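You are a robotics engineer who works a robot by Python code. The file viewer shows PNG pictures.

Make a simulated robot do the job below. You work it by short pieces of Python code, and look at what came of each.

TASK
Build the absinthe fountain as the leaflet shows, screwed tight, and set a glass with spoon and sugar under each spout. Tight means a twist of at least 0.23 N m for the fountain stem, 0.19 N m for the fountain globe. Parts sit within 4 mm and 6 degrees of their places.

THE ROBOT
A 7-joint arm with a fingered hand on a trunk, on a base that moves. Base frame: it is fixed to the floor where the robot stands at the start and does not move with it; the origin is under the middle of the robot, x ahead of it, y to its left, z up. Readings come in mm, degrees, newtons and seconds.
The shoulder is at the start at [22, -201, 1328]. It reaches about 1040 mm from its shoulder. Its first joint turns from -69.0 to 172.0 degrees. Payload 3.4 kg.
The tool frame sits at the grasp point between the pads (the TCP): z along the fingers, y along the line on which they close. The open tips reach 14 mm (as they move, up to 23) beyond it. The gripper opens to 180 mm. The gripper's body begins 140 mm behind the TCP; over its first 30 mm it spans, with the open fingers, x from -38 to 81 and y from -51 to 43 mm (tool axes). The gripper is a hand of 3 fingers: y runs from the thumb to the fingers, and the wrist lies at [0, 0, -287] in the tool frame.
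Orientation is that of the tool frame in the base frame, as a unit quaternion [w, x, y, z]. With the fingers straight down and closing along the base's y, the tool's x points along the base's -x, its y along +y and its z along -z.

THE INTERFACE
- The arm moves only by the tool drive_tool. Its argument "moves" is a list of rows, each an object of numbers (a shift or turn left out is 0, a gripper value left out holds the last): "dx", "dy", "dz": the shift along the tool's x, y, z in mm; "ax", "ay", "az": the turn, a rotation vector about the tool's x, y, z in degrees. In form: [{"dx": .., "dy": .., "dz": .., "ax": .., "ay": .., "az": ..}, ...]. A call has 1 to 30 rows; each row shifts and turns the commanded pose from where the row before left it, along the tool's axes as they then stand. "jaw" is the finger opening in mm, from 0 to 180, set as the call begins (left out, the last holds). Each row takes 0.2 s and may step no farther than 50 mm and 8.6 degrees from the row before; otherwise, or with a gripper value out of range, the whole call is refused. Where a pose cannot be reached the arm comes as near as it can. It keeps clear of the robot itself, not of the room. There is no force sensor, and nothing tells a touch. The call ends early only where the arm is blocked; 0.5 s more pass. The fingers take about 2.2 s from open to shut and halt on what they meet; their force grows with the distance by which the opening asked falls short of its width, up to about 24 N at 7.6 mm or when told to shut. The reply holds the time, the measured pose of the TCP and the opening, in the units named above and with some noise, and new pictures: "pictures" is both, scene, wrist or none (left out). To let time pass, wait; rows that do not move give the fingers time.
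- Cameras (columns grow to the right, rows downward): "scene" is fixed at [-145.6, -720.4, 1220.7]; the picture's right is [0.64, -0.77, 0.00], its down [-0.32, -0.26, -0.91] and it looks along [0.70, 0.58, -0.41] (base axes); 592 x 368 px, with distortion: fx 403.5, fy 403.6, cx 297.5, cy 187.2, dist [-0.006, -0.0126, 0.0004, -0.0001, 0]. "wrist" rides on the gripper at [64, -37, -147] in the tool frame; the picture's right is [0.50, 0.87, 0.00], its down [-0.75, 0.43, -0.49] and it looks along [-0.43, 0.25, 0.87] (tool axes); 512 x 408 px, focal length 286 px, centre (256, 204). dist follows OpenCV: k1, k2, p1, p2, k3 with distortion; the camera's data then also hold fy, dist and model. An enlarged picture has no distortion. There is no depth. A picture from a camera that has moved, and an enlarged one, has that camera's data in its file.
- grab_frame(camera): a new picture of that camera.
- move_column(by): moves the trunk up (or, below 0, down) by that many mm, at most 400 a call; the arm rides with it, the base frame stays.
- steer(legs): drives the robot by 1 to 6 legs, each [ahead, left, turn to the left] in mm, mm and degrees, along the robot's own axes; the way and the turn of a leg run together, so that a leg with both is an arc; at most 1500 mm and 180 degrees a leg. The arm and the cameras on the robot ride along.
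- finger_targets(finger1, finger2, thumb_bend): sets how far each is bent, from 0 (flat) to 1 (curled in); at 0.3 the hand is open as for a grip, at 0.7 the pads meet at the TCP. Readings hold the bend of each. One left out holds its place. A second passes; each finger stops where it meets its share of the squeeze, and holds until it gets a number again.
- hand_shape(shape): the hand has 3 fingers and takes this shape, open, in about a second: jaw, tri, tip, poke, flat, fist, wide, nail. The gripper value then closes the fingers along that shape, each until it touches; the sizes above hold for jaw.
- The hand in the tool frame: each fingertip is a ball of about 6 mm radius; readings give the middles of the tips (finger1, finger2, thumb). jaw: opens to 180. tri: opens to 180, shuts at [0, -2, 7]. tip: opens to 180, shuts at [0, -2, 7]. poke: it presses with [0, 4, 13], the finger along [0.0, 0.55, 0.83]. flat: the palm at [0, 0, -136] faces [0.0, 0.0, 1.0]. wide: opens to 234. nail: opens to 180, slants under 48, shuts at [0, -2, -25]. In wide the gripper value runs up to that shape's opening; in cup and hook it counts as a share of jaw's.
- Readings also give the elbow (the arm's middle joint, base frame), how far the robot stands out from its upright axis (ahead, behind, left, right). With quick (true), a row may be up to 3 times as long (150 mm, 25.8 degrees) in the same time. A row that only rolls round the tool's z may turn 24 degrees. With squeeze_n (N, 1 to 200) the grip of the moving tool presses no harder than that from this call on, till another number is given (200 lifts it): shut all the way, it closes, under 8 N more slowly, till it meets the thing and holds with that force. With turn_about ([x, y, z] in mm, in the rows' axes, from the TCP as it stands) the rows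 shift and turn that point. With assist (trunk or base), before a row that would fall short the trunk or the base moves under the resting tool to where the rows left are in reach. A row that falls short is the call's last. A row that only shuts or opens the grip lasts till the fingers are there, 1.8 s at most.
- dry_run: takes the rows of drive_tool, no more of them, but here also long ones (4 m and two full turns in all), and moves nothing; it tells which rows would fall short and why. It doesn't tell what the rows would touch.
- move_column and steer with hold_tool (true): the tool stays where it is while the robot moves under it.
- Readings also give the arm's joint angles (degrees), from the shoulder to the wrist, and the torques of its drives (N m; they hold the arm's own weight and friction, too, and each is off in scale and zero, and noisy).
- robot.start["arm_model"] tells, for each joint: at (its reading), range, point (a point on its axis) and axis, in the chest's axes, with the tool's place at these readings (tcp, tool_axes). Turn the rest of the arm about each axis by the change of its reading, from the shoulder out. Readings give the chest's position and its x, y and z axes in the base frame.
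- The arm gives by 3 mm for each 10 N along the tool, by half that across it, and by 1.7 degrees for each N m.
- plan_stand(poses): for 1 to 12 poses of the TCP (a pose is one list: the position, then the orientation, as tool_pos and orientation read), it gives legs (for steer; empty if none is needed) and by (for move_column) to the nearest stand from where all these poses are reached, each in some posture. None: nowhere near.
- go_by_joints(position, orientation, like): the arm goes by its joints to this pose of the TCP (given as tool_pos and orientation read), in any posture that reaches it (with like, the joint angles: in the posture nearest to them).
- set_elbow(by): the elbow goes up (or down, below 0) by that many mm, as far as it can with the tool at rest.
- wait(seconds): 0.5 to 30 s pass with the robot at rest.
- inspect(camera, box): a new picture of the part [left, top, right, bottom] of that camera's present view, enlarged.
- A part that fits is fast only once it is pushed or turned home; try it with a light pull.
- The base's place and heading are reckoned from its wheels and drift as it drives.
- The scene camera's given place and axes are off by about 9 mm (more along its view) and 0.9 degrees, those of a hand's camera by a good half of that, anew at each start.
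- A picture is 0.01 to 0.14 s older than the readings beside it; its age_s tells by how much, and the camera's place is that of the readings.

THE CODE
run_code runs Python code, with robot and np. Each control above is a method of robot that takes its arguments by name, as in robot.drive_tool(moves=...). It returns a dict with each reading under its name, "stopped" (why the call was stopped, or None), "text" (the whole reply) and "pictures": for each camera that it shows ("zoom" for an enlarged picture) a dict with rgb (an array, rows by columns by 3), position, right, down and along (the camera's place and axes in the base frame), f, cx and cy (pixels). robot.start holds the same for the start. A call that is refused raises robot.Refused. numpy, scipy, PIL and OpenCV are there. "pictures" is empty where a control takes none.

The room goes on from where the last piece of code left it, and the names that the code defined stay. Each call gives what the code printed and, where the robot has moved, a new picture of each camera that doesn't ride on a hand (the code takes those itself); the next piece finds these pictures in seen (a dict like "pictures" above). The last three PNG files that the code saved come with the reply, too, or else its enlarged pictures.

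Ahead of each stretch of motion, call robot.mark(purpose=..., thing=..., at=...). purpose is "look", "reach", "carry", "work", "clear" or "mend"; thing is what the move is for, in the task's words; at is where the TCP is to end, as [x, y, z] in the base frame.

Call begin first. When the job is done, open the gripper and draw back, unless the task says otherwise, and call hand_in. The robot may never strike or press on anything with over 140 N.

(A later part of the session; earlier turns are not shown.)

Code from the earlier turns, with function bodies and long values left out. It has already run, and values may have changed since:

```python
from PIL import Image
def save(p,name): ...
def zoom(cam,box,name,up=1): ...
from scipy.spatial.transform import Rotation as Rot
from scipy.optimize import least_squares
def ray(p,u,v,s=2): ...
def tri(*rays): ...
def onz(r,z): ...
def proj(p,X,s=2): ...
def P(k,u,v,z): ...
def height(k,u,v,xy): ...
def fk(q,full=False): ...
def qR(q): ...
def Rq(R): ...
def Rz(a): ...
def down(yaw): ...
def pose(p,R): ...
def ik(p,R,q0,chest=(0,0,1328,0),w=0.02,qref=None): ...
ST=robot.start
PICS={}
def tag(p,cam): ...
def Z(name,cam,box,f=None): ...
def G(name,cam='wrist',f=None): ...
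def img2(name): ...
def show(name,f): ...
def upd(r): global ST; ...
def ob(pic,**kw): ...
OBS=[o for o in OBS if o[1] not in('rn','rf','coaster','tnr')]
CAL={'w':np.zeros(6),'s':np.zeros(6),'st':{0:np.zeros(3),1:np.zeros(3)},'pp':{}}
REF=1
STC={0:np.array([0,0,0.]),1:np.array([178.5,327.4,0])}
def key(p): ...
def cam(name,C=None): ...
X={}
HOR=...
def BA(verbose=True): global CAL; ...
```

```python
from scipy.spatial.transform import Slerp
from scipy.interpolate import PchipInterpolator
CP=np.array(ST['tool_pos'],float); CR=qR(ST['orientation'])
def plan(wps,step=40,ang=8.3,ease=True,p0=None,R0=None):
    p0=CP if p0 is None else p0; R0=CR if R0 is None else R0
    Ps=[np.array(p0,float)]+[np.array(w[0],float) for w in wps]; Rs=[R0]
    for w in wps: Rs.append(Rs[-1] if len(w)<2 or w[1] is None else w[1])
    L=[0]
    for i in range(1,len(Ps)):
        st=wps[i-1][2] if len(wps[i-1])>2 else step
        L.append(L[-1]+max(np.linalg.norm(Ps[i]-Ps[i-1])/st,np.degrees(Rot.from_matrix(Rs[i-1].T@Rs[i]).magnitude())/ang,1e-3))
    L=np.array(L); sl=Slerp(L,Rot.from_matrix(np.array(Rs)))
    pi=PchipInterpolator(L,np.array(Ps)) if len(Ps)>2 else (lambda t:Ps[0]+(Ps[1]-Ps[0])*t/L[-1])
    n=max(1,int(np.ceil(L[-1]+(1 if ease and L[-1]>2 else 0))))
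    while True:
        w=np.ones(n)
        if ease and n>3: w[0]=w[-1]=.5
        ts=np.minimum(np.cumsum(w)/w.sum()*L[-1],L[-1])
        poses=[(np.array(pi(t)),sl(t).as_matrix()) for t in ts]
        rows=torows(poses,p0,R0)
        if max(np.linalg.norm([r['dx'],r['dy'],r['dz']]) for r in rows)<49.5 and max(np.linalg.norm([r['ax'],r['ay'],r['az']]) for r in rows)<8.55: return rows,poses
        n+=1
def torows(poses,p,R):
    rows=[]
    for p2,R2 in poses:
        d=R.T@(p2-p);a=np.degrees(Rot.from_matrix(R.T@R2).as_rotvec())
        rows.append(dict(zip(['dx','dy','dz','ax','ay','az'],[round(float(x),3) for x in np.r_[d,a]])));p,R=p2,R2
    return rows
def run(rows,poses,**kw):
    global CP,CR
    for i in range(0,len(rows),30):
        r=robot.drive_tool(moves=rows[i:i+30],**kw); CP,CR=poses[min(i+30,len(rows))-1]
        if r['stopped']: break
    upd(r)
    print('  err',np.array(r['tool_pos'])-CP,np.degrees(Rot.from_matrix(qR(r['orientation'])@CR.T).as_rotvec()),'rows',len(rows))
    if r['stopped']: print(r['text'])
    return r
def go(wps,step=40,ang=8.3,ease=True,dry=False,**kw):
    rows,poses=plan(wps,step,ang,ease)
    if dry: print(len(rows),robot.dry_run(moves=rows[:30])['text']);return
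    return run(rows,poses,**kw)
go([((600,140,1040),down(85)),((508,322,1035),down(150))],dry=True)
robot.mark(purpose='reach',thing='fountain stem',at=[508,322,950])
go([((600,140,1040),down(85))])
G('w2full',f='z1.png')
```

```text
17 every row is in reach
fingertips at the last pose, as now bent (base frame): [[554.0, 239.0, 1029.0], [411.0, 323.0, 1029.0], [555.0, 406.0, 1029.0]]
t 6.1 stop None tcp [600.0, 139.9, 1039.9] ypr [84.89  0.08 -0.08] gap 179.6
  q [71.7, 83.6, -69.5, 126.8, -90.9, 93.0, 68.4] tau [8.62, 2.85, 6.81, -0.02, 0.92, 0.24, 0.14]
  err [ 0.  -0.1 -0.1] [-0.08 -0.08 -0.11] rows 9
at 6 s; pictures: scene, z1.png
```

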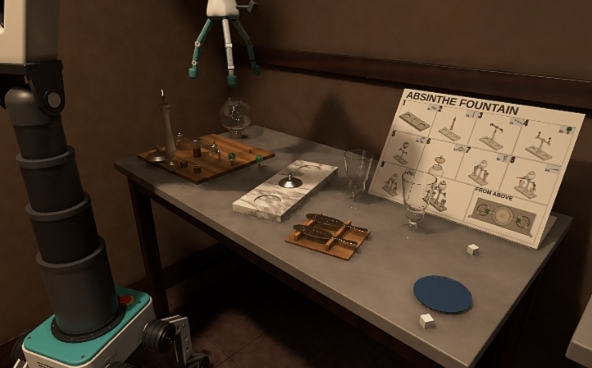

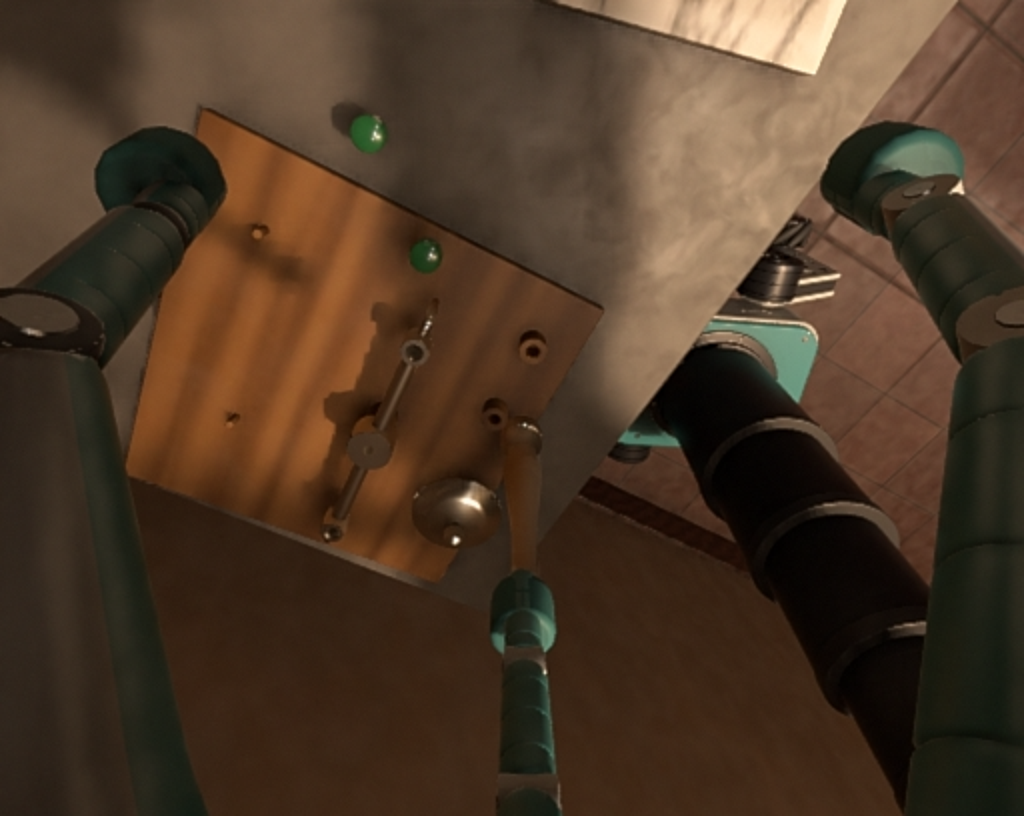

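```python
Z('w2a','wrist',[55,40,245,190],'z1.png')
Z('w2b','wrist',[150,140,330,300],'z2.png')
Z('w2c','wrist',[270,0,440,170],'z3.png')
Z('w2d','wrist',[50,170,190,280]);Z('w2taps','wrist',[150,50,260,145])
```

```text
at 6 s; pictures: z1.png, z2.png, z3.png
```

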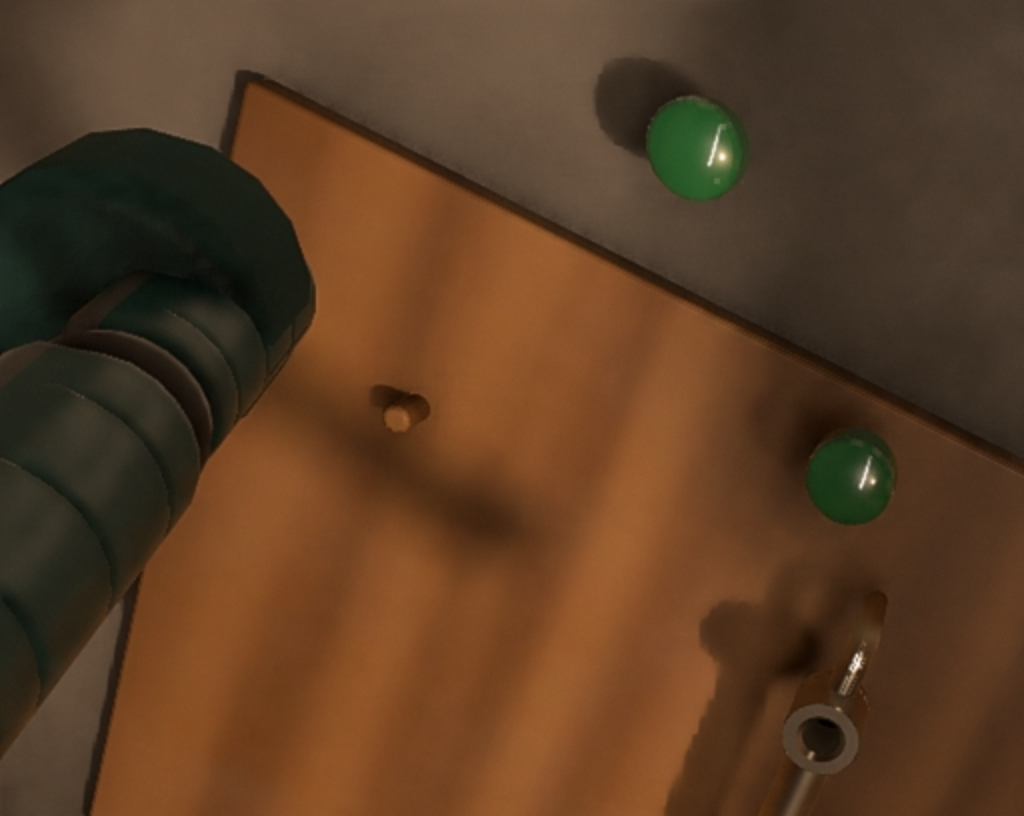

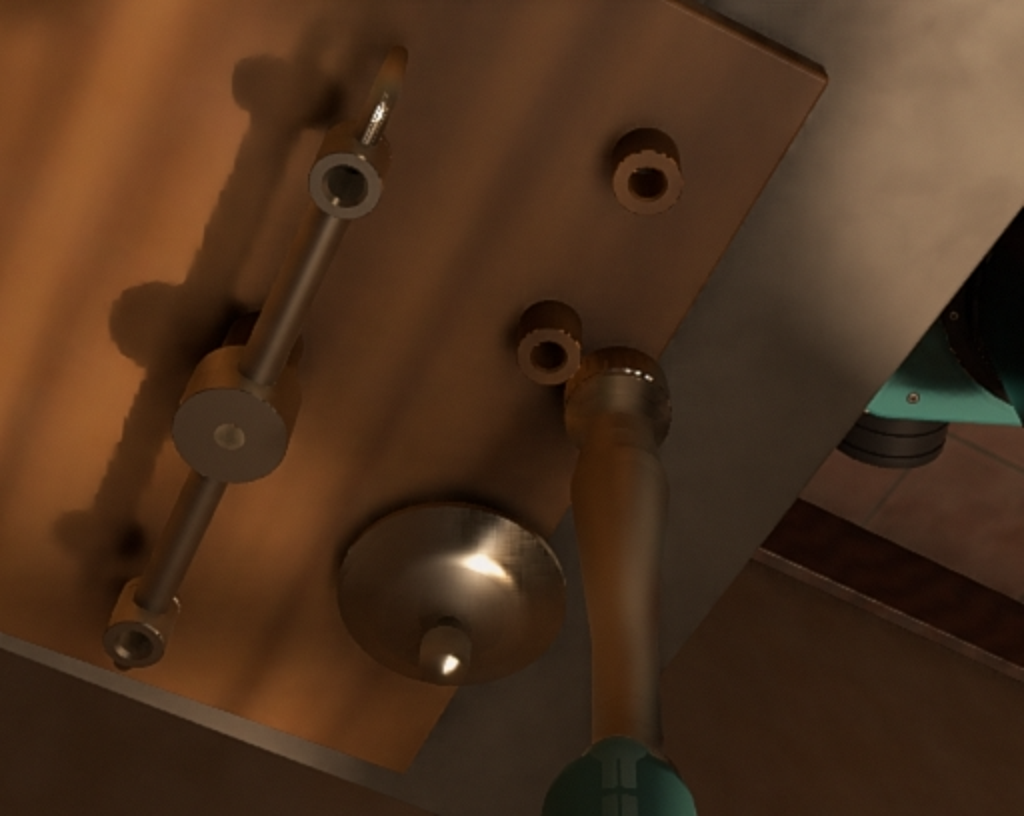

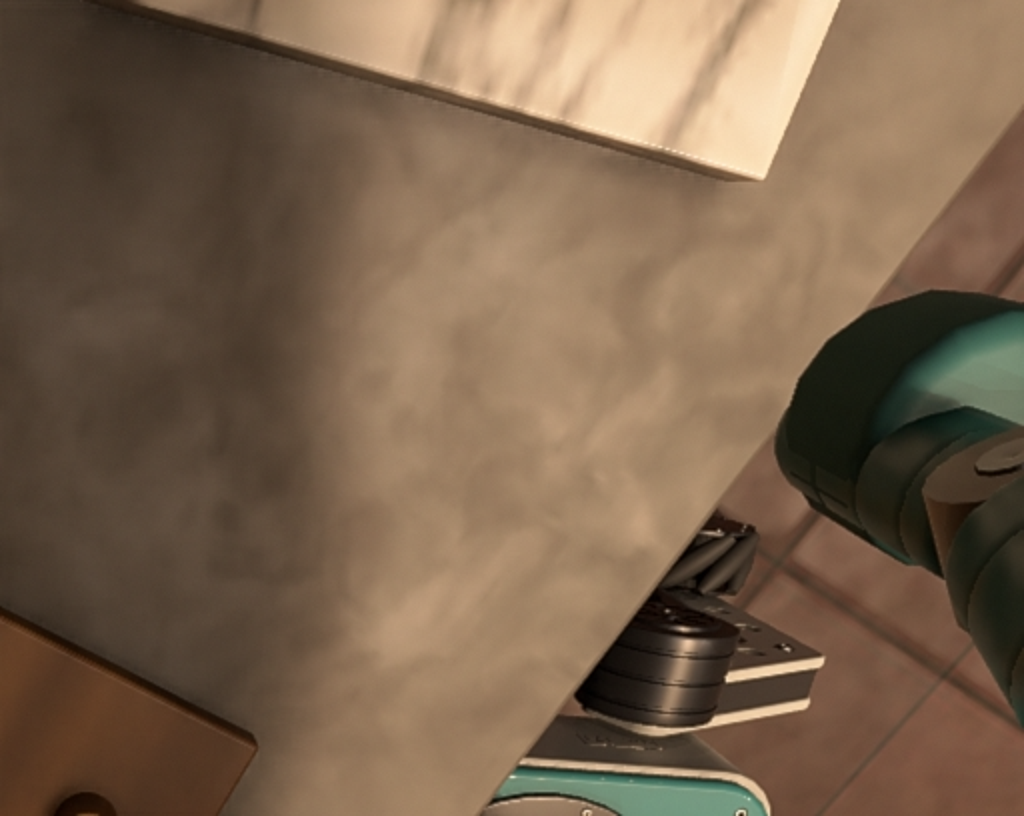

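```python
show('w2d','z1.png');show('w2taps','z2.png')
```

```text
at 6 s; pictures: z1.png, z2.png
```

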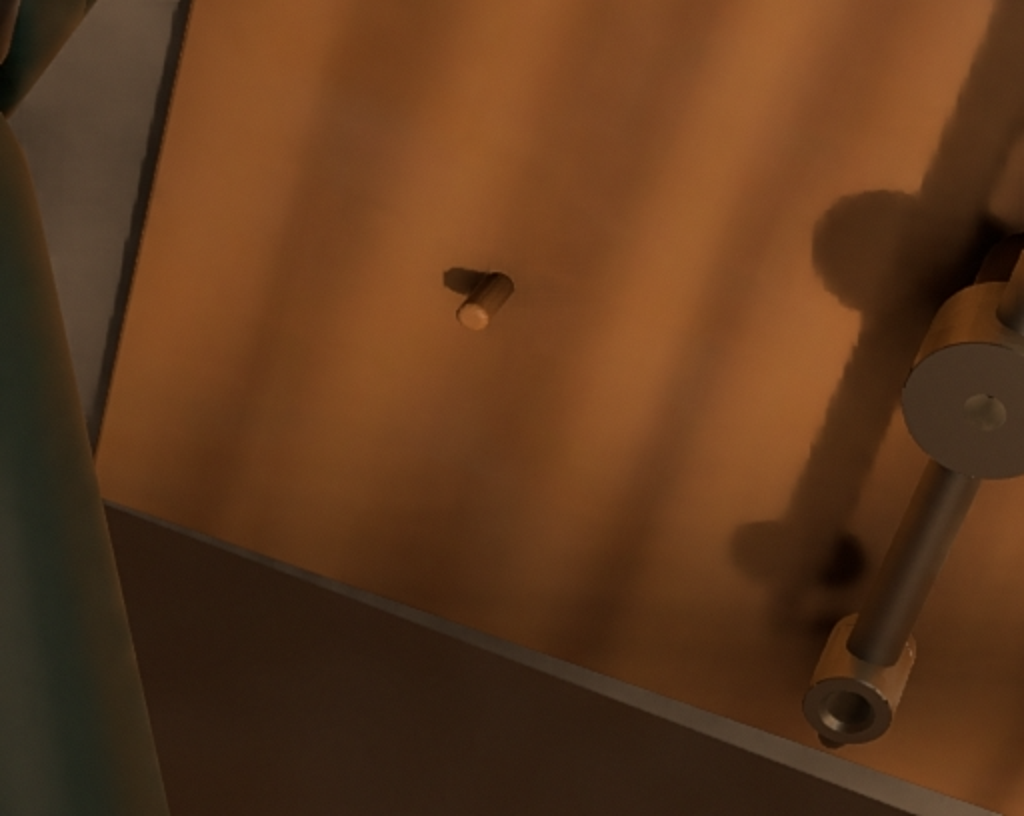

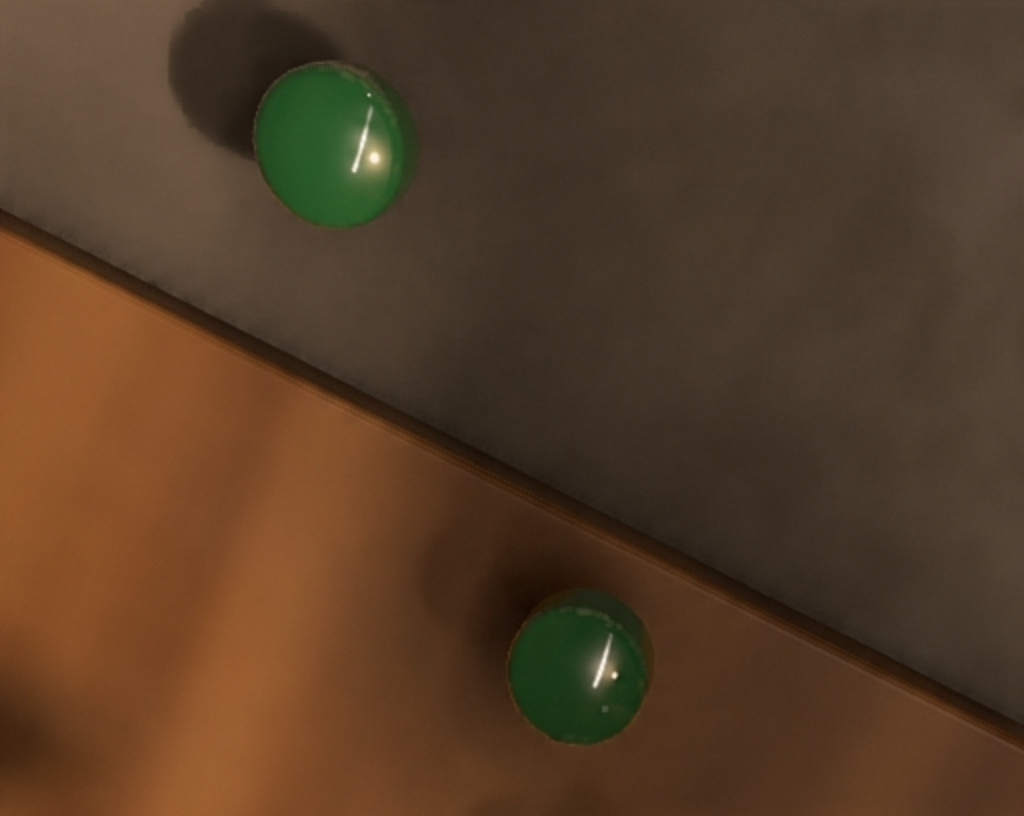

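```python
ob('w2a',tfr=(249,82),peg1=(398,418),h1=(821,738))
ob('w2b',tnr=(826,80),so1=(648,182),so2=(549,356),hub=(230,436),h2=(134,645),tnl=(404,774))
ob('w2c',b1=(763,179)); ob('w2d',peg2=(473,316))
ob('s0tray',tnr=(724,701),tnl=(62,407))
HOR[1]+=['tnr','tnl']
BA()
from PIL import ImageDraw
def crop(name,c,half,f,marks=(),gain=1.0,out=800):
    im=Image.fromarray(np.clip(np.asarray(PICS[name]['rgb'])*gain,0,255).astype(np.uint8))
    k=out/(2*half)
    im=im.transform((out,out),Image.EXTENT,((c[0]-half)/2,(c[1]-half)/2,(c[0]+half)/2,(c[1]+half)/2),Image.BICUBIC)
    d=ImageDraw.Draw(im)
    for m in marks:
        m=(np.atleast_2d(m)-np.array(c)+half)*k
        for x,y in m: d.ellipse([x-1.5,y-1.5,x+1.5,y+1.5],fill=(255,0,0))
    if f: im.save(f)
    return im
def toolpt(name,v):
    p=PICS[name]; w=p['tp']+p['tR']@np.array(v,float); s=CAL['st'][p['stand']];c=STC[p['stand']]
    return Rz(s[2])@(w-c)+c+np.array([s[0],s[1],0])
def sph(name,c,r):
    cm=cam(name);d=c-cm['position'];d/=np.linalg.norm(d);a=np.cross(d,[0.1,0.2,1]);a/=np.linalg.norm(a);b=np.cross(d,a)
    return np.array([proj(cm,c+r*(np.cos(t)*a+np.sin(t)*b)) for t in np.linspace(0,2*np.pi,40)])
for i,n in enumerate(['s0hand','s1hand','w0glass']):
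    c=toolpt(n,PICS[n]['tips'][1]);u=proj(cam(n),c);print(n,u)
    crop(n,u,80 if n[0]=='s' else 130,f'z{i+1}.png',[sph(n,c,6)],gain=1.8)
```

```text
cost 20.147816242019825 73 w [-5.17  6.48  0.96  0.09  0.09  0.3 ] sd [2.22 2.27 2.99 0.09 0.17 0.27]
s [-0.54  1.81 15.57 -0.12 -0.04  0.18] st {1: array([0., 0., 0.]), 0: array([ 2.43, -2.26,  0.46])}
pp [[ 0.   -0.   -0.03 -0.    0.    0.  ]
 [-0.03  0.03  0.01 -0.    0.    0.  ]
 [ 0.02 -0.03  0.03  0.01  0.   -0.01]]
b1 [455.78 -10.15 759.14] [0.99 0.86 5.54]
b2 [ 484.12 -146.42  759.12] [1.19 1.69 5.55]
b3 [826.68 -74.81 759.03] [4.03 2.08 5.55]
b4 [797.47  60.98 758.99] [3.75 2.07 5.55]
b2b [ 484.15 -146.27  738.41] [1.45 1.87 5.82]
stud [641.41 -42.11 786.48] [1.82 1.12 5.28]
boss [641.04 -42.4  770.97] [1.82 1.12 5.42]
tfr [817.13 178.29 750.53] [4.13 3.01 5.68]
tfl [829.69 515.96 750.5 ] [5.19 6.79 5.69]
peg1 [760.06 239.25 766.48] [3.61 3.51 5.54]
peg2 [746.55 410.14 766.61] [3.96 5.43 5.54]
so1 [539.78 238.52 770.93] [1.73 3.29 5.45]
so2 [542.37 308.61 770.91] [2.07 4.1  5.46]
h1 [626.01 259.84 809.52] [2.36 3.56 5.12]
hub [629.58 355.11 809.1 ] [2.76 4.68 5.14]
h2 [633.16 449.2  809.44] [3.18 5.79 5.13]
r1 [ 430.43 -206.36  741.88] [1.68 2.39 5.73]
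r2 [ 455.5  -354.21  741.95] [2.18 4.01 5.73]
r3 [ 583.2  -332.21  741.94] [2.29 3.84 5.73]
r4 [ 440.24 -233.02  758.05] [1.72 2.65 5.58]
r5 [ 453.09 -307.16  758.04] [1.98 3.47 5.58]
r6 [ 571.06 -286.9   758.05] [2.04 3.32 5.58]
cA [ 384.03 -550.65  753.08] [3.45 6.34 5.67]
cB [ 643.3  -539.76  753.17] [3.78 6.33 5.68]
lf1 [ 756.53 -222.15  742.13] [3.26 2.94 5.68]
lf2 [ 759.59 -231.31  748.13] [3.3  3.04 5.62]
tabfl [1054.99  511.45  738.34] [7.63 7.19 5.84]
tnr [499.34 190.86 750.29] [1.47 2.75 5.67]
tnl [511.61 528.69 750.46] [3.1  6.75 5.68]
  res w0base b3 [ 6.57 -0.28]
  res w0base stud [2.64 1.08]
  res w0sugar cA [ 2.98 -0.22]
s0hand [514.59 546.17]
s1hand [492.76 566.76]
w0glass [433.99 337.41]
at 6 s; pictures: z1.png, z2.png, z3.png
```

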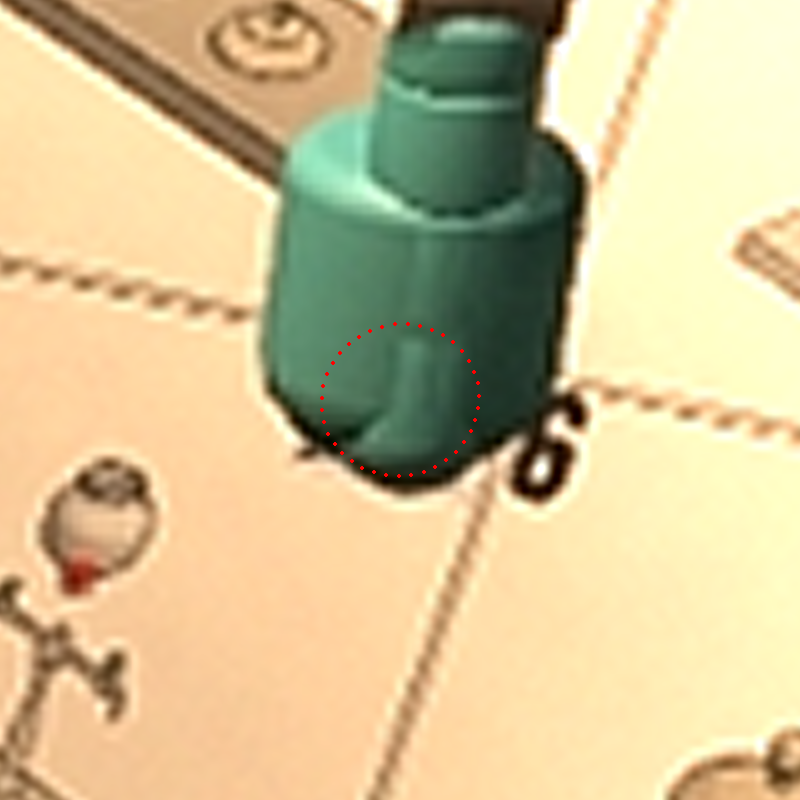

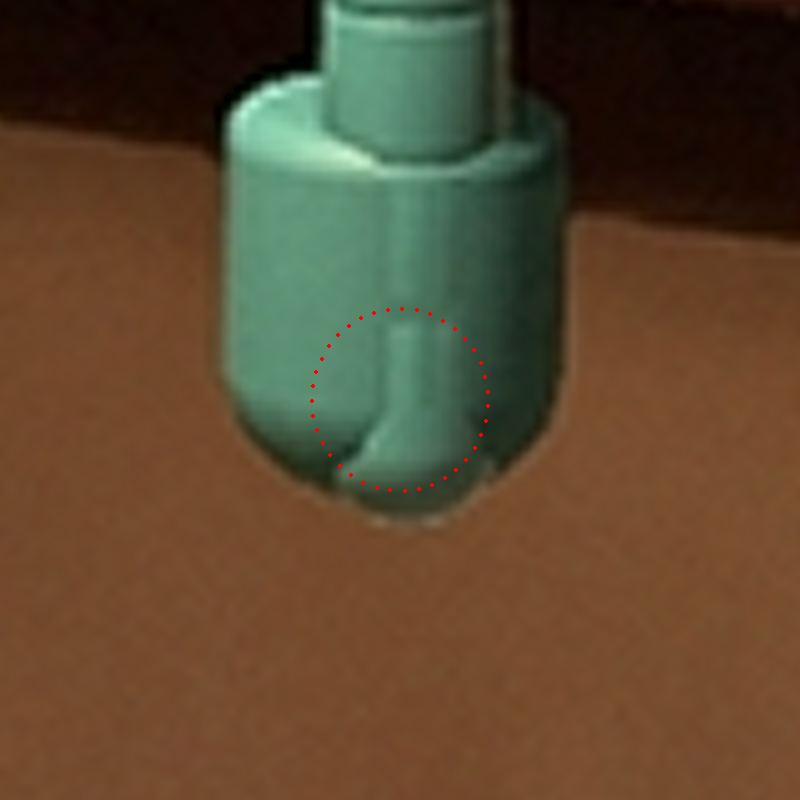

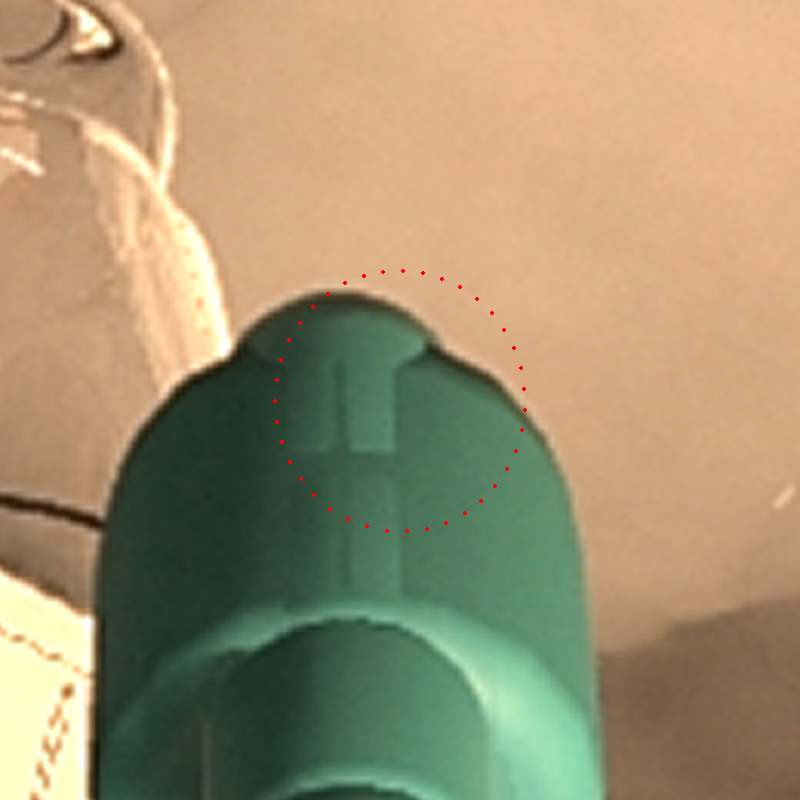

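```python
TOBS=[('s0hand',PICS['s0hand']['tips'][1],(516.0,547.8),2.0),('s1hand',PICS['s1hand']['tips'][1],(495.2,572.4),2.0),('w0glass',PICS['w0glass']['tips'][1],(415.1,346.5),3.0)]
OBS=[o for o in OBS if not(o[0]=='w0base' and o[1]=='b3')]
def toolpt(name,v,C=None):
    C=C or CAL;p=PICS[name]; w=p['tp']+p['tR']@np.array(v,float)
    e=C['pp'].get(key(p))
    if e is not None and p['cam']=='wrist':
        o=np.array(p['position']); w=o+e[:3]+Rot.from_rotvec(np.radians(e[3:])).as_matrix()@(w-o)
    s=C['st'][p['stand']];c=STC[p['stand']]
    return Rz(s[2])@(w-c)+c+np.array([s[0],s[1],0])
VER=[]
def BA(verbose=True,only=None):
    global CAL
    cnt={}
    for p,n,uv in OBS: cnt.setdefault(n,[]).append((p,uv))
    names=[n for n in cnt if len(cnt[n])>1]
    for n in names:
        if n not in X: X[n]=tri(*[ray(cam(p),*uv) for p,uv in cnt[n]])[0]
    obs=[o for o in OBS if o[1] in names]; pics=sorted({o[0] for o in obs}|{t[0] for t in TOBS})
    sts=[s for s in CAL['st'] if s!=REF]; keys=sorted({key(PICS[p]) for p in pics if PICS[p]['cam']=='wrist'})
    def unpack(x):
        C={'w':x[:6],'s':x[6:12],'st':{REF:np.zeros(3)},'pp':{}};i=12
        for s in sts: C['st'][s]=x[i:i+3];i+=3
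        for k in keys: C['pp'][k]=x[i:i+6];i+=6
        return C,{n:x[i+3*j:i+3*j+3] for j,n in enumerate(names)}
    x0=np.concatenate([CAL['w'],CAL['s']]+[CAL['st'][s] for s in sts]+[CAL['pp'].get(k,np.zeros(6)) for k in keys]+[X[n] for n in names])
    def f(x):
        C,Y=unpack(x);cs={p:cam(p,C) for p in pics}
        r=[(proj(cs[p],Y[n])-uv)/1.5 for p,n,uv in obs]
        r+=[(proj(cs[p],toolpt(p,v,C))-np.array(uv))/sg for p,v,uv,sg in TOBS]
        r+=[C['w']/np.array([4,4,4,.4,.4,.4]),C['s']/np.array([8,8,14,.7,.7,.7])]
        r+=[C['st'][s]/np.array([8,8,1]) for s in sts]+[C['pp'][k]/np.array([.3,.3,.3,.06,.06,.06]) for k in keys]
        for h in HOR:
            z=np.array([Y[n][2] for n in h if n in Y])
            if len(z)>1: r.append((z-z.mean())/.3)
        return np.concatenate(r)
    s=least_squares(f,x0,loss='soft_l1',f_scale=1.5,x_scale='jac',max_nfev=30);C,Y=unpack(s.x);CAL=C;X.update(Y)
    cov=np.linalg.inv(s.jac.T@s.jac);sd=np.sqrt(np.diag(cov));SC,SY=unpack(sd)
    if verbose:
        print('cost',s.cost,len(obs),'w',C['w'],'sd',SC['w']);print('s',C['s'],'st',C['st'])
        print('pp',np.array([C['pp'][k] for k in keys]))
        for n in names:
            if only is None or n in only: print(n,Y[n],SY[n])
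        for (p,n,uv),e in zip(obs,s.fun[:2*len(obs)].reshape(-1,2)*1.5):
            if np.linalg.norm(e)>2.5: print('  res',p,n,e)
        print('tool res',s.fun[2*len(obs):2*len(obs)+2*len(TOBS)])
BA(only=['stud','boss','b2b','tnr','hub','so2','b1'])
def circ(name,c,r,n=60,R=None):
    cm=cam(name);R=np.eye(3) if R is None else R
    return np.array([proj(cm,np.array(c)+R@np.array([r*np.cos(t),r*np.sin(t),0])) for t in np.linspace(0,2*np.pi,n,endpoint=False)])
def ry(name,u,v): return ray(cam(name),u,v)
print(tri(ry('s0tray',458,560),ry('w2b',616,388)))
def hgt(name,u,v,xy):
    c=cam(name);o,d=ray(c,u,v); t=((np.array(xy[:2])-o[:2])@d[:2])/(d[:2]@d[:2]); Xp=o+t*d
    return Xp,(Xp-o)@c['along']/c['f']/2
s=onz(ry('s0tray',458,560),X['tnr'][2]);print(s)
for n,q,w in [('tip',(530,58),14),('post top',(538,103),23),('collar',(548,174),87),('bead',(553,215),70),('neck',(560,250),45),('bulge',(597,530),83),('waist',(608,600),58),('foot',(613,640),97)]:
    Xp,mm=hgt('s0stem',*q,s); print(n,Xp,round(w*mm,1))
```

```text
cost 18.58049573029468 72 w [-2.5   4.83  0.57  0.03  0.04  0.35] sd [0.74 0.61 0.8  0.09 0.13 0.17]
s [-2.9  -2.96 29.2  -0.1   0.    0.24] st {1: array([0., 0., 0.]), 0: array([7.13, 5.27, 0.4 ])}
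pp [[ 0.03 -0.06 -0.06 -0.02  0.   -0.01]
 [-0.07  0.02  0.01 -0.01  0.01  0.01]
 [ 0.11 -0.09  0.09  0.01 -0.02 -0.02]]
b1 [456.6  -10.76 765.56] [0.91 0.84 1.73]
b2b [ 484.09 -144.94  745.32] [1.41 1.38 1.94]
stud [639.15 -42.38 792.47] [0.76 0.61 1.63]
boss [638.8  -42.64 777.21] [0.77 0.62 1.69]
so2 [542.15 302.82 777.34] [1.   1.6  1.75]
hub [628.01 348.44 814.96] [0.99 1.91 1.64]
tnr [499.66 186.98 757.06] [0.91 1.13 1.82]
  res w0base stud [3.05 1.1 ]
tool res [ 0.62  0.32  0.53 -0.45  0.76 -0.17]
(array([511.2 , 315.77, 758.91]), [1.02, 1.02])
[513.91 321.7  757.06]
tip [514.33 321.43 995.15] 5.1
post top [514.81 321.13 978.92] 8.4
collar [514.81 321.13 952.98] 31.9
bead [514.58 321.28 937.79] 25.8
neck [515.19 320.89 924.62] 16.7
bulge [514.44 321.36 815.21] 32.0
waist [514.79 321.14 786.44] 22.6
foot [514.59 321.27 769.8 ] 38.0
at 6 s; pictures: none, as the robot has not moved
```

```python
go([((514.5,321.3,1033),down(150))],jaw=80)
print(ST['fingertips'])
G('w3full',f='z1.png')
def Zat(name,camn,Xw,halfpx,f=None):
    ref=[k for k in PICS if k.endswith('full') and PICS[k]['cam']==camn][-1]
    u=proj(cam(ref),np.array(Xw,float),1); W,H=(512,408) if camn=='wrist' else (592,368)
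    hx=halfpx;hy=halfpx*H/W
    u[0]=np.clip(u[0],hx,W-hx);u[1]=np.clip(u[1],hy,H-hy)
    return Z(name,camn,[u[0]-hx,u[1]-hy,u[0]+hx,u[1]+hy],f)
Zat('w3stem','wrist',(514.5,321.3,920),85,'z2.png')
Zat('s3stem','scene',(514.5,321.3,1000),55,'z3.png')
```

```text
t 8.3 stop None tcp [513.4, 322.4, 1033.5] ypr [150.09  -0.02   0.36] gap 80.2
  q [78.6, 48.3, -76.8, 131.3, -93.2, 98.8, 42.3] tau [13.36, 1.21, 6.2, 0.79, 0.82, 0.05, 0.03]
  err [-1.1  1.1  0.5] [-0.3   0.2   0.09] rows 9
[[40.8, 22.5, 6.7], [-40.0, 22.9, 6.9], [0.1, -46.2, 6.7]]
at 8 s; pictures: scene, z1.png, z2.png, z3.png
```

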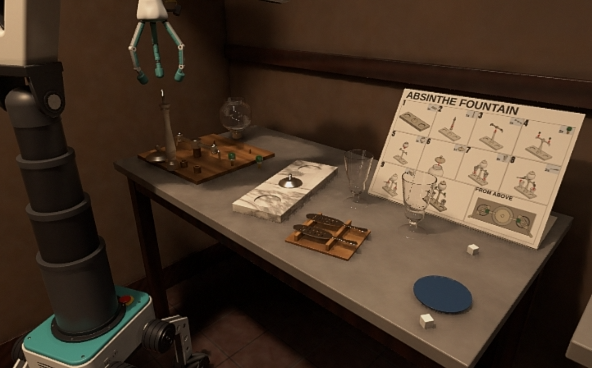

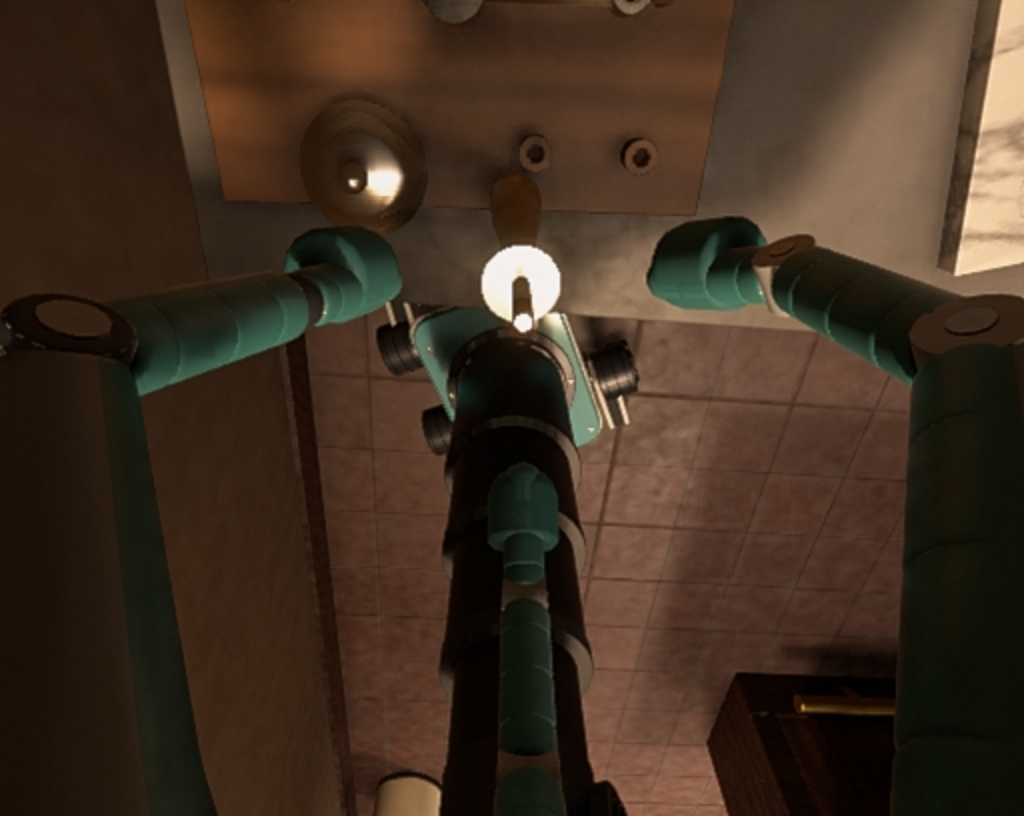

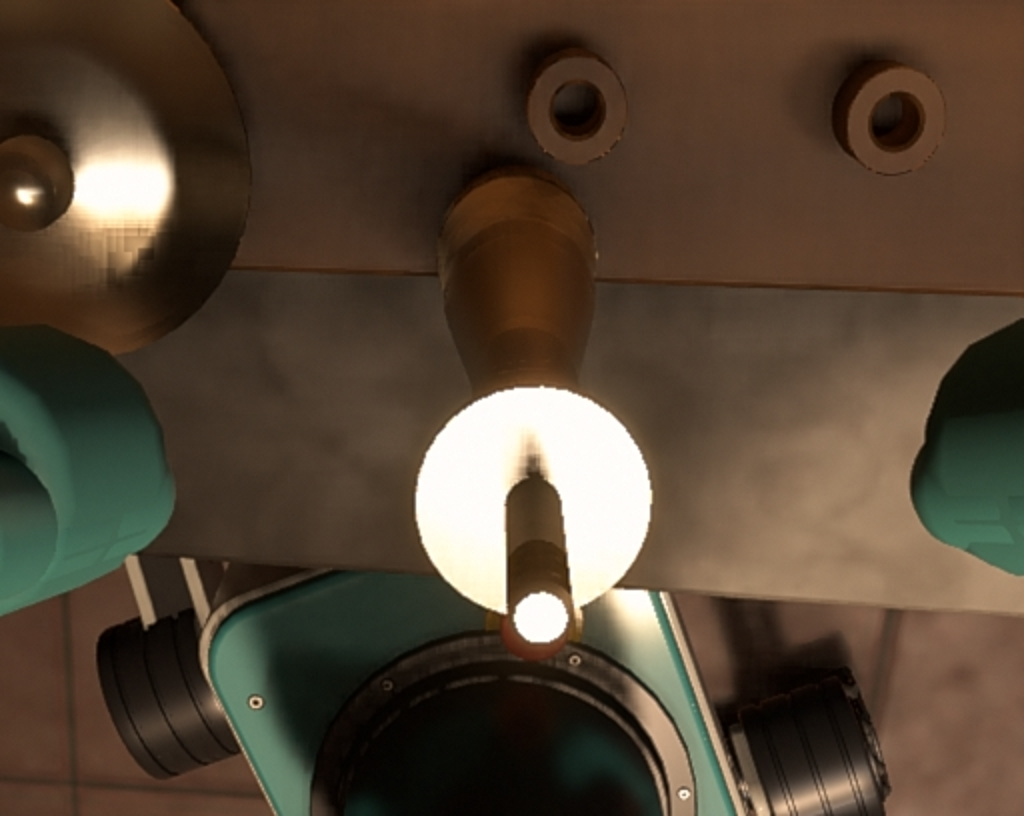

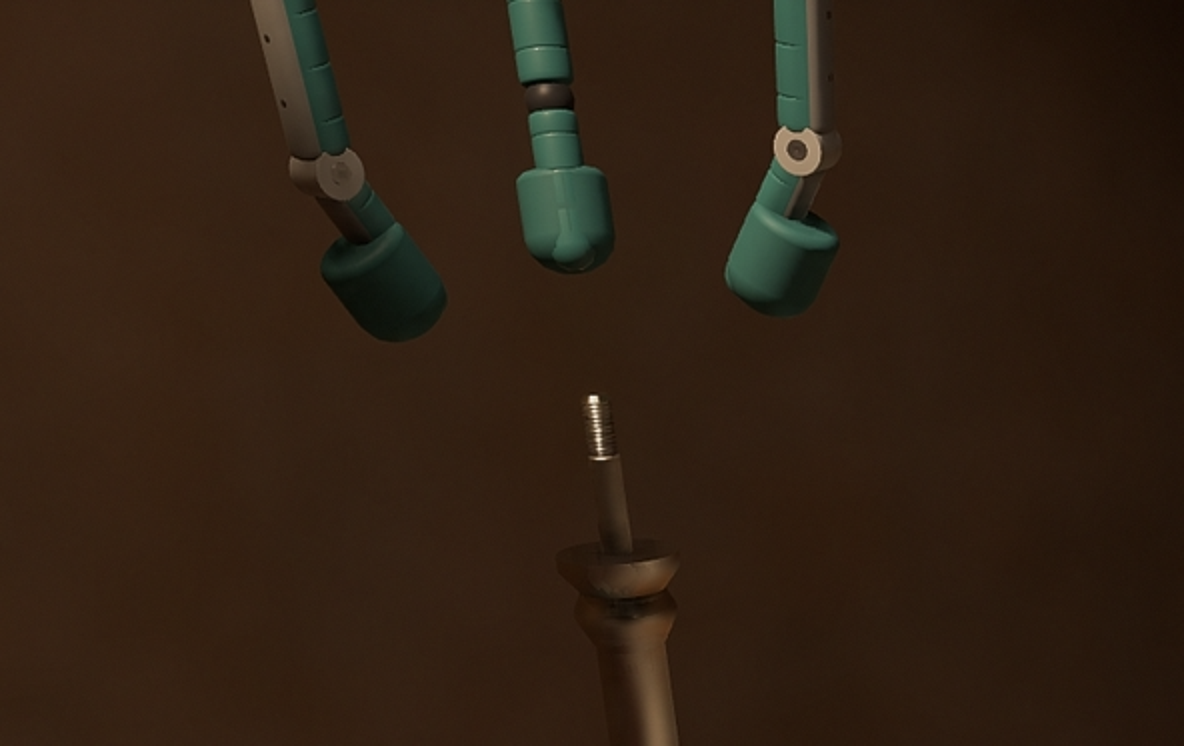

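```python
Z('w3a','wrist',[330,30,512,175],'z1.png')
Z('w3b','wrist',[90,0,250,130],'z2.png')
Z('w3c','wrist',[215,200,310,290],'z3.png')
```

```text
at 8 s; pictures: z1.png, z2.png, z3.png
```

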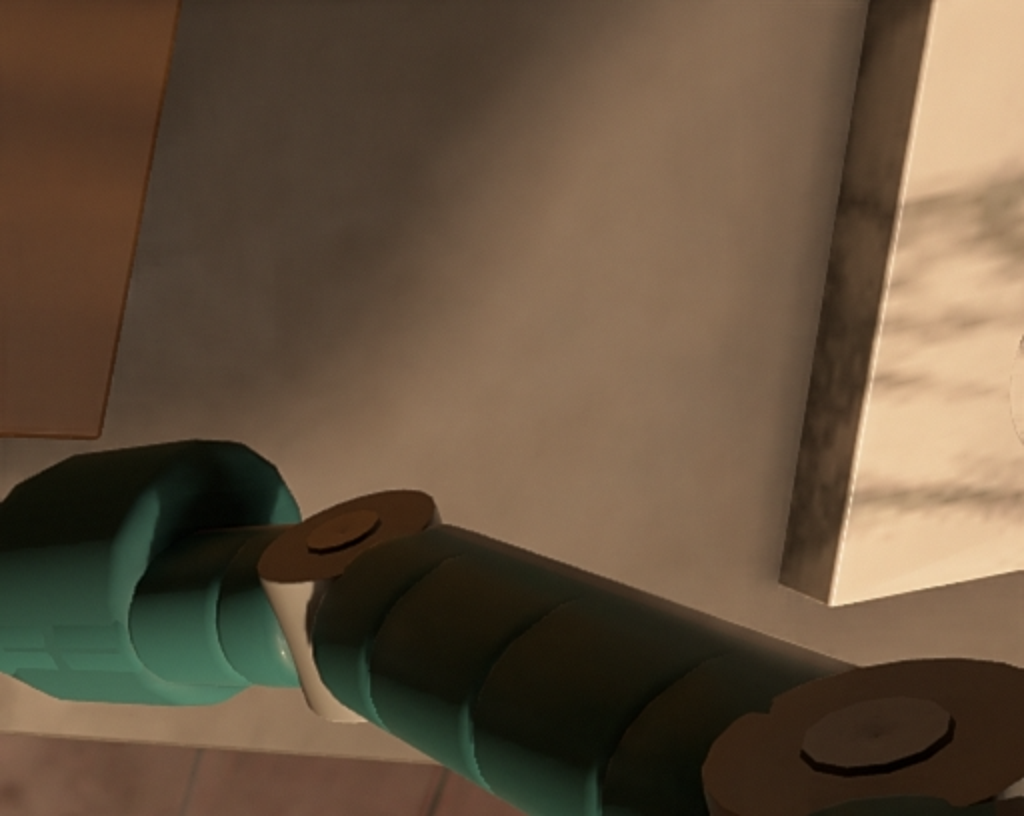

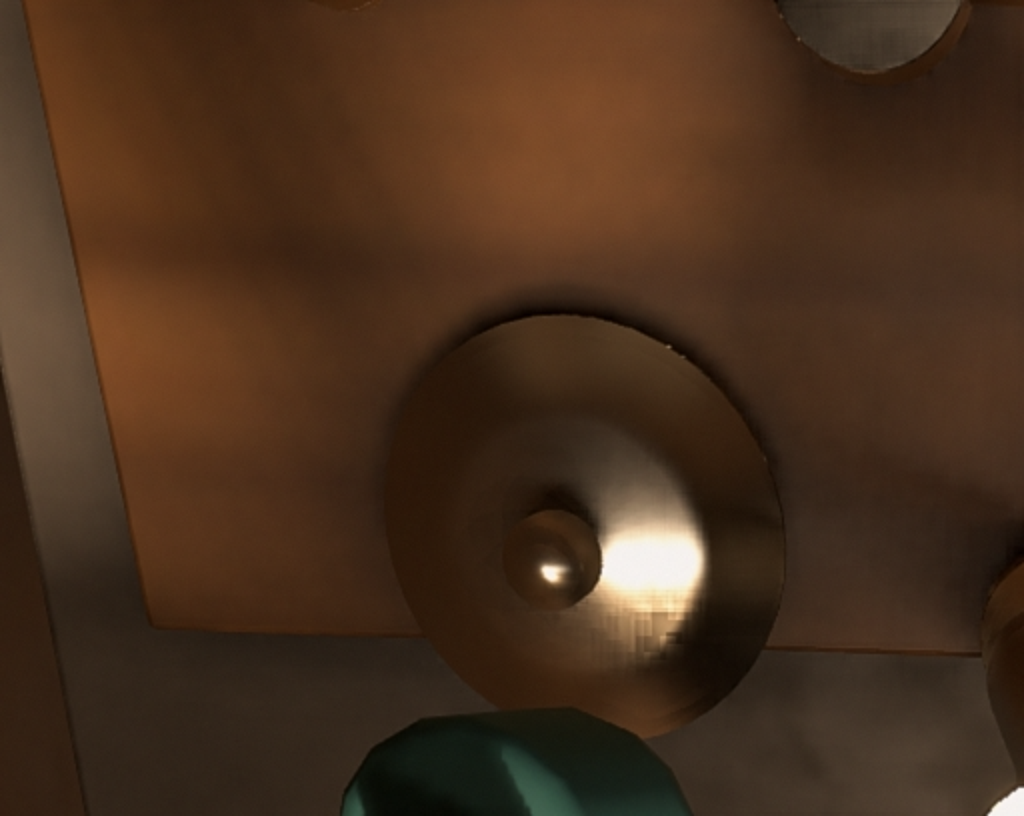

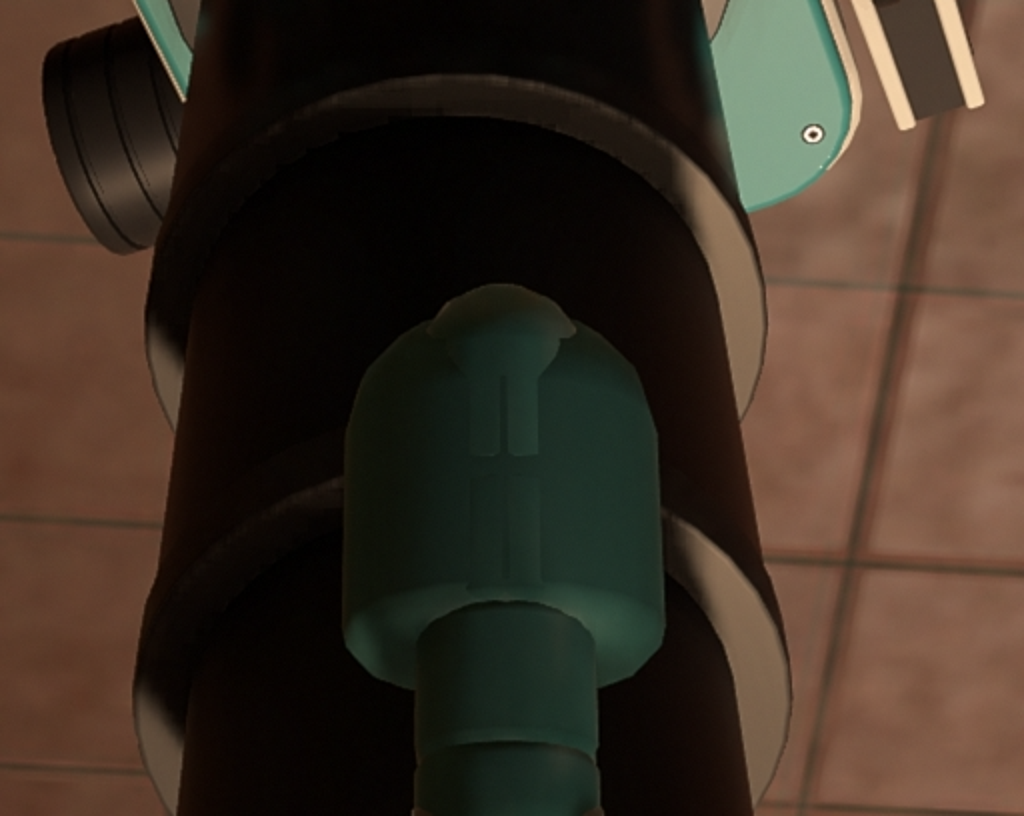

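```python
ob('w3a',b1=(831,606),tnr=(101,438),b1b=(780,582));ob('w3b',tnl=(150,628));ob('s0base',b1b=(54,601))
ob('w3stem',so1=(896,120),so2=(576,109),stip=(541,617),scol=(533.5,501))
ob('s3stem',stip=(594,397),scol=(618,555))
HOR[-1]+=['b1b']
TOBS.append(('w3c',PICS['w3c']['tips'][1],(502,376),6.0))
TOBS.append(('s3stem',PICS['s3stem']['tips'][2],(573,250),2.5))
BA(only=['stud','boss','b2b','tnr','hub','so2','b1','stip','scol'])
crop('s3stem',(573,250),70,'z1.png',[sph('s3stem',toolpt('s3stem',PICS['s3stem']['tips'][2]),6.3)],gain=1.8)
crop('w3stem',(533,400),280,'z2.png',[circ('w3stem',X['scol'],16),circ('w3stem',[*X['scol'][:2],X['tnr'][2]],19)],gain=1.3)
```

```text
cost 36.90460868875872 83 w [-3.51  4.29 -0.06 -0.06  0.09  0.33] sd [0.7  0.49 0.69 0.07 0.1  0.13]
s [-0.81 -0.29 20.94 -0.08 -0.08  0.22] st {1: array([0., 0., 0.]), 0: array([5.07, 0.89, 0.42])}
pp [[ 0.01 -0.01 -0.09 -0.02  0.03 -0.  ]
 [-0.01 -0.05 -0.07 -0.   -0.   -0.03]
 [-0.21  0.19  0.23  0.06  0.05  0.03]
 [ 0.14 -0.05  0.19  0.01 -0.03 -0.01]]
b1 [455.45 -10.67 762.96] [0.65 0.58 0.94]
b2b [ 483.7  -145.68  742.05] [1.08 0.95 1.07]
stud [639.63 -42.54 790.16] [0.64 0.52 0.96]
boss [639.28 -42.77 774.72] [0.65 0.53 0.99]
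so2 [541.52 306.   774.73] [0.55 0.68 0.96]
hub [627.97 351.75 812.9 ] [0.73 1.02 1.04]
tnr [498.26 188.45 754.69] [0.51 0.56 1.03]
stip [510.16 319.45 995.22] [0.53 0.63 0.68]
scol [510.65 319.35 953.39] [0.53 0.63 0.73]
  res w0base stud [2.73 0.94]
tool res [ 0.06  0.05 -0.05 -0.55  2.53 -0.32 -4.87 -4.1  -0.79 -1.5 ]
at 8 s; pictures: z1.png, z2.png
```

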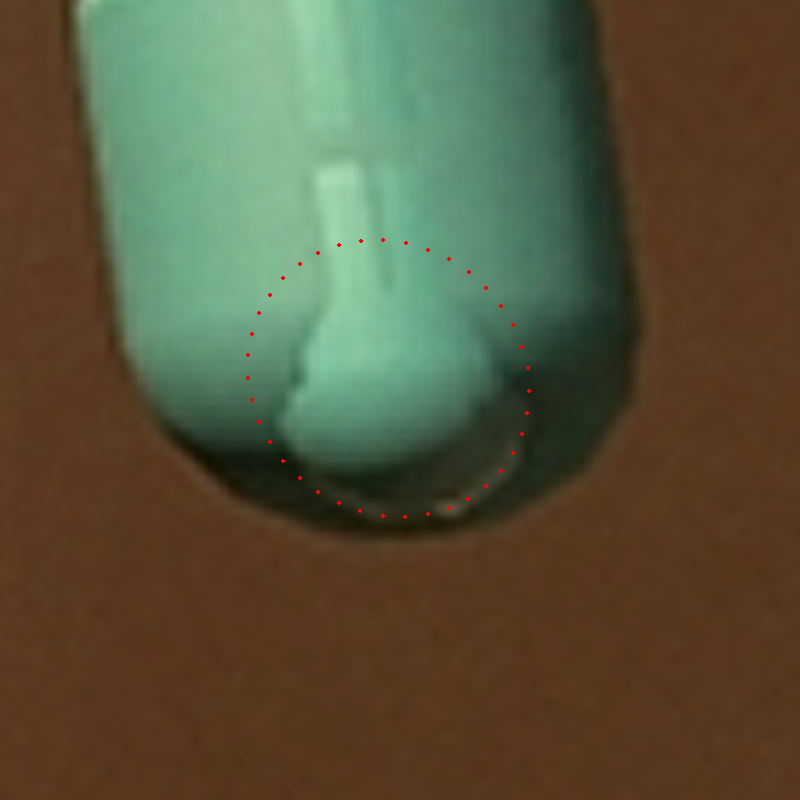

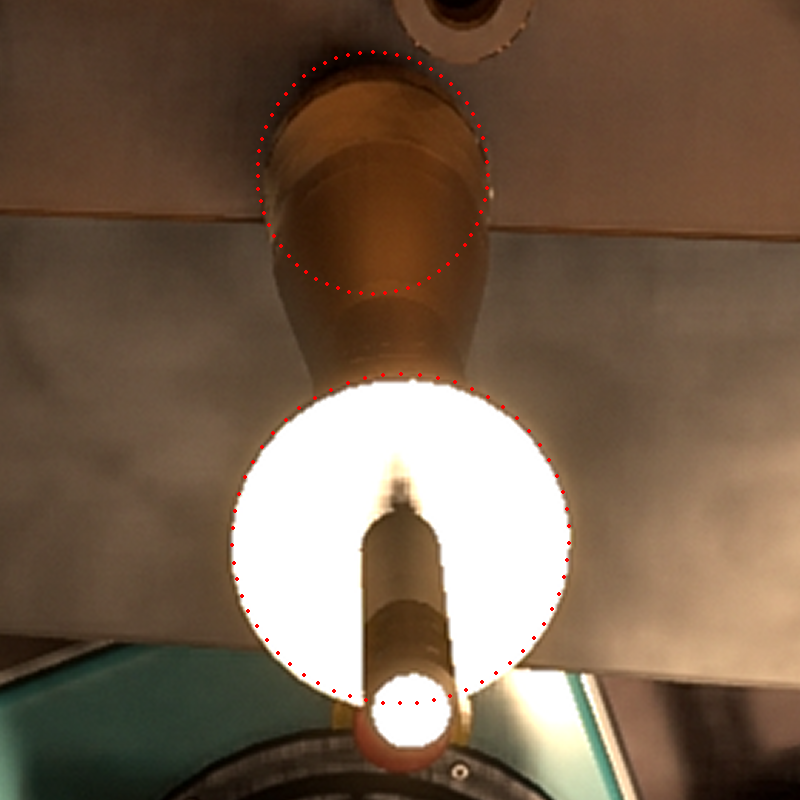

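```python
for n in ['w0glass','w1full','w2full','w3full','w3c']:
    p=PICS[n];R=np.array([p['right'],p['down'],p['along']]).T
    print(n,p['tR'].T@(p['position']-p['tp']),np.round(p['tR'].T@R,4).T.tolist(),p['f'],p['cx'],p['cy'])
for p,v,uv,sg in TOBS:
    print(p,v,uv,proj(cam(p),toolpt(p,v)),proj(PICS[p],PICS[p]['tp']+PICS[p]['tR']@v))
```

```text
w0glass [  63.69  -38.6  -145.67] [[0.5002, 0.8659, -0.001], [-0.7532, 0.4346, -0.4937], [-0.4271, 0.2477, 0.8695]] 729.9 194.8 -53.5
w1full [  65.31  -36.87 -146.  ] [[0.4988, 0.8668, 0.0], [-0.7558, 0.4349, -0.4897], [-0.4244, 0.2441, 0.872]] 286.2 256.0 204.0
w2full [  65.07  -38.24 -147.16] [[0.5006, 0.8657, -0.0025], [-0.7541, 0.4346, -0.4923], [-0.4251, 0.2484, 0.8704]] 286.2 256.0 204.0
w3full [  63.32  -34.49 -146.35] [[0.4996, 0.8663, 0.0001], [-0.7548, 0.4353, -0.4907], [-0.4251, 0.245, 0.8713]] 286.2 256.0 204.0
w3c [  63.32  -34.49 -146.35] [[0.4996, 0.8663, 0.0001], [-0.7548, 0.4353, -0.4907], [-0.4251, 0.245, 0.8713]] 1297.6 226.5 18.1
s0hand [-82.5  47.6   7.6] (516.0, 547.8) [516.12 547.91] [497.3  564.32]
s1hand [-82.5  47.6   7.6] (495.2, 572.4) [495.1 571.3] [491.88 591.55]
w0glass [-82.5  47.6   7.6] (415.1, 346.5) [422.69 345.55] [398.76 376.55]
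w3c [-40.   22.9   6.9] (502, 376) [472.79 351.39] [427.33 412.63]
s3stem [  0.1 -46.2   6.7] (573, 250) [571.03 246.26] [592.64 266.55]
at 8 s; pictures: none, as the robot has not moved
```

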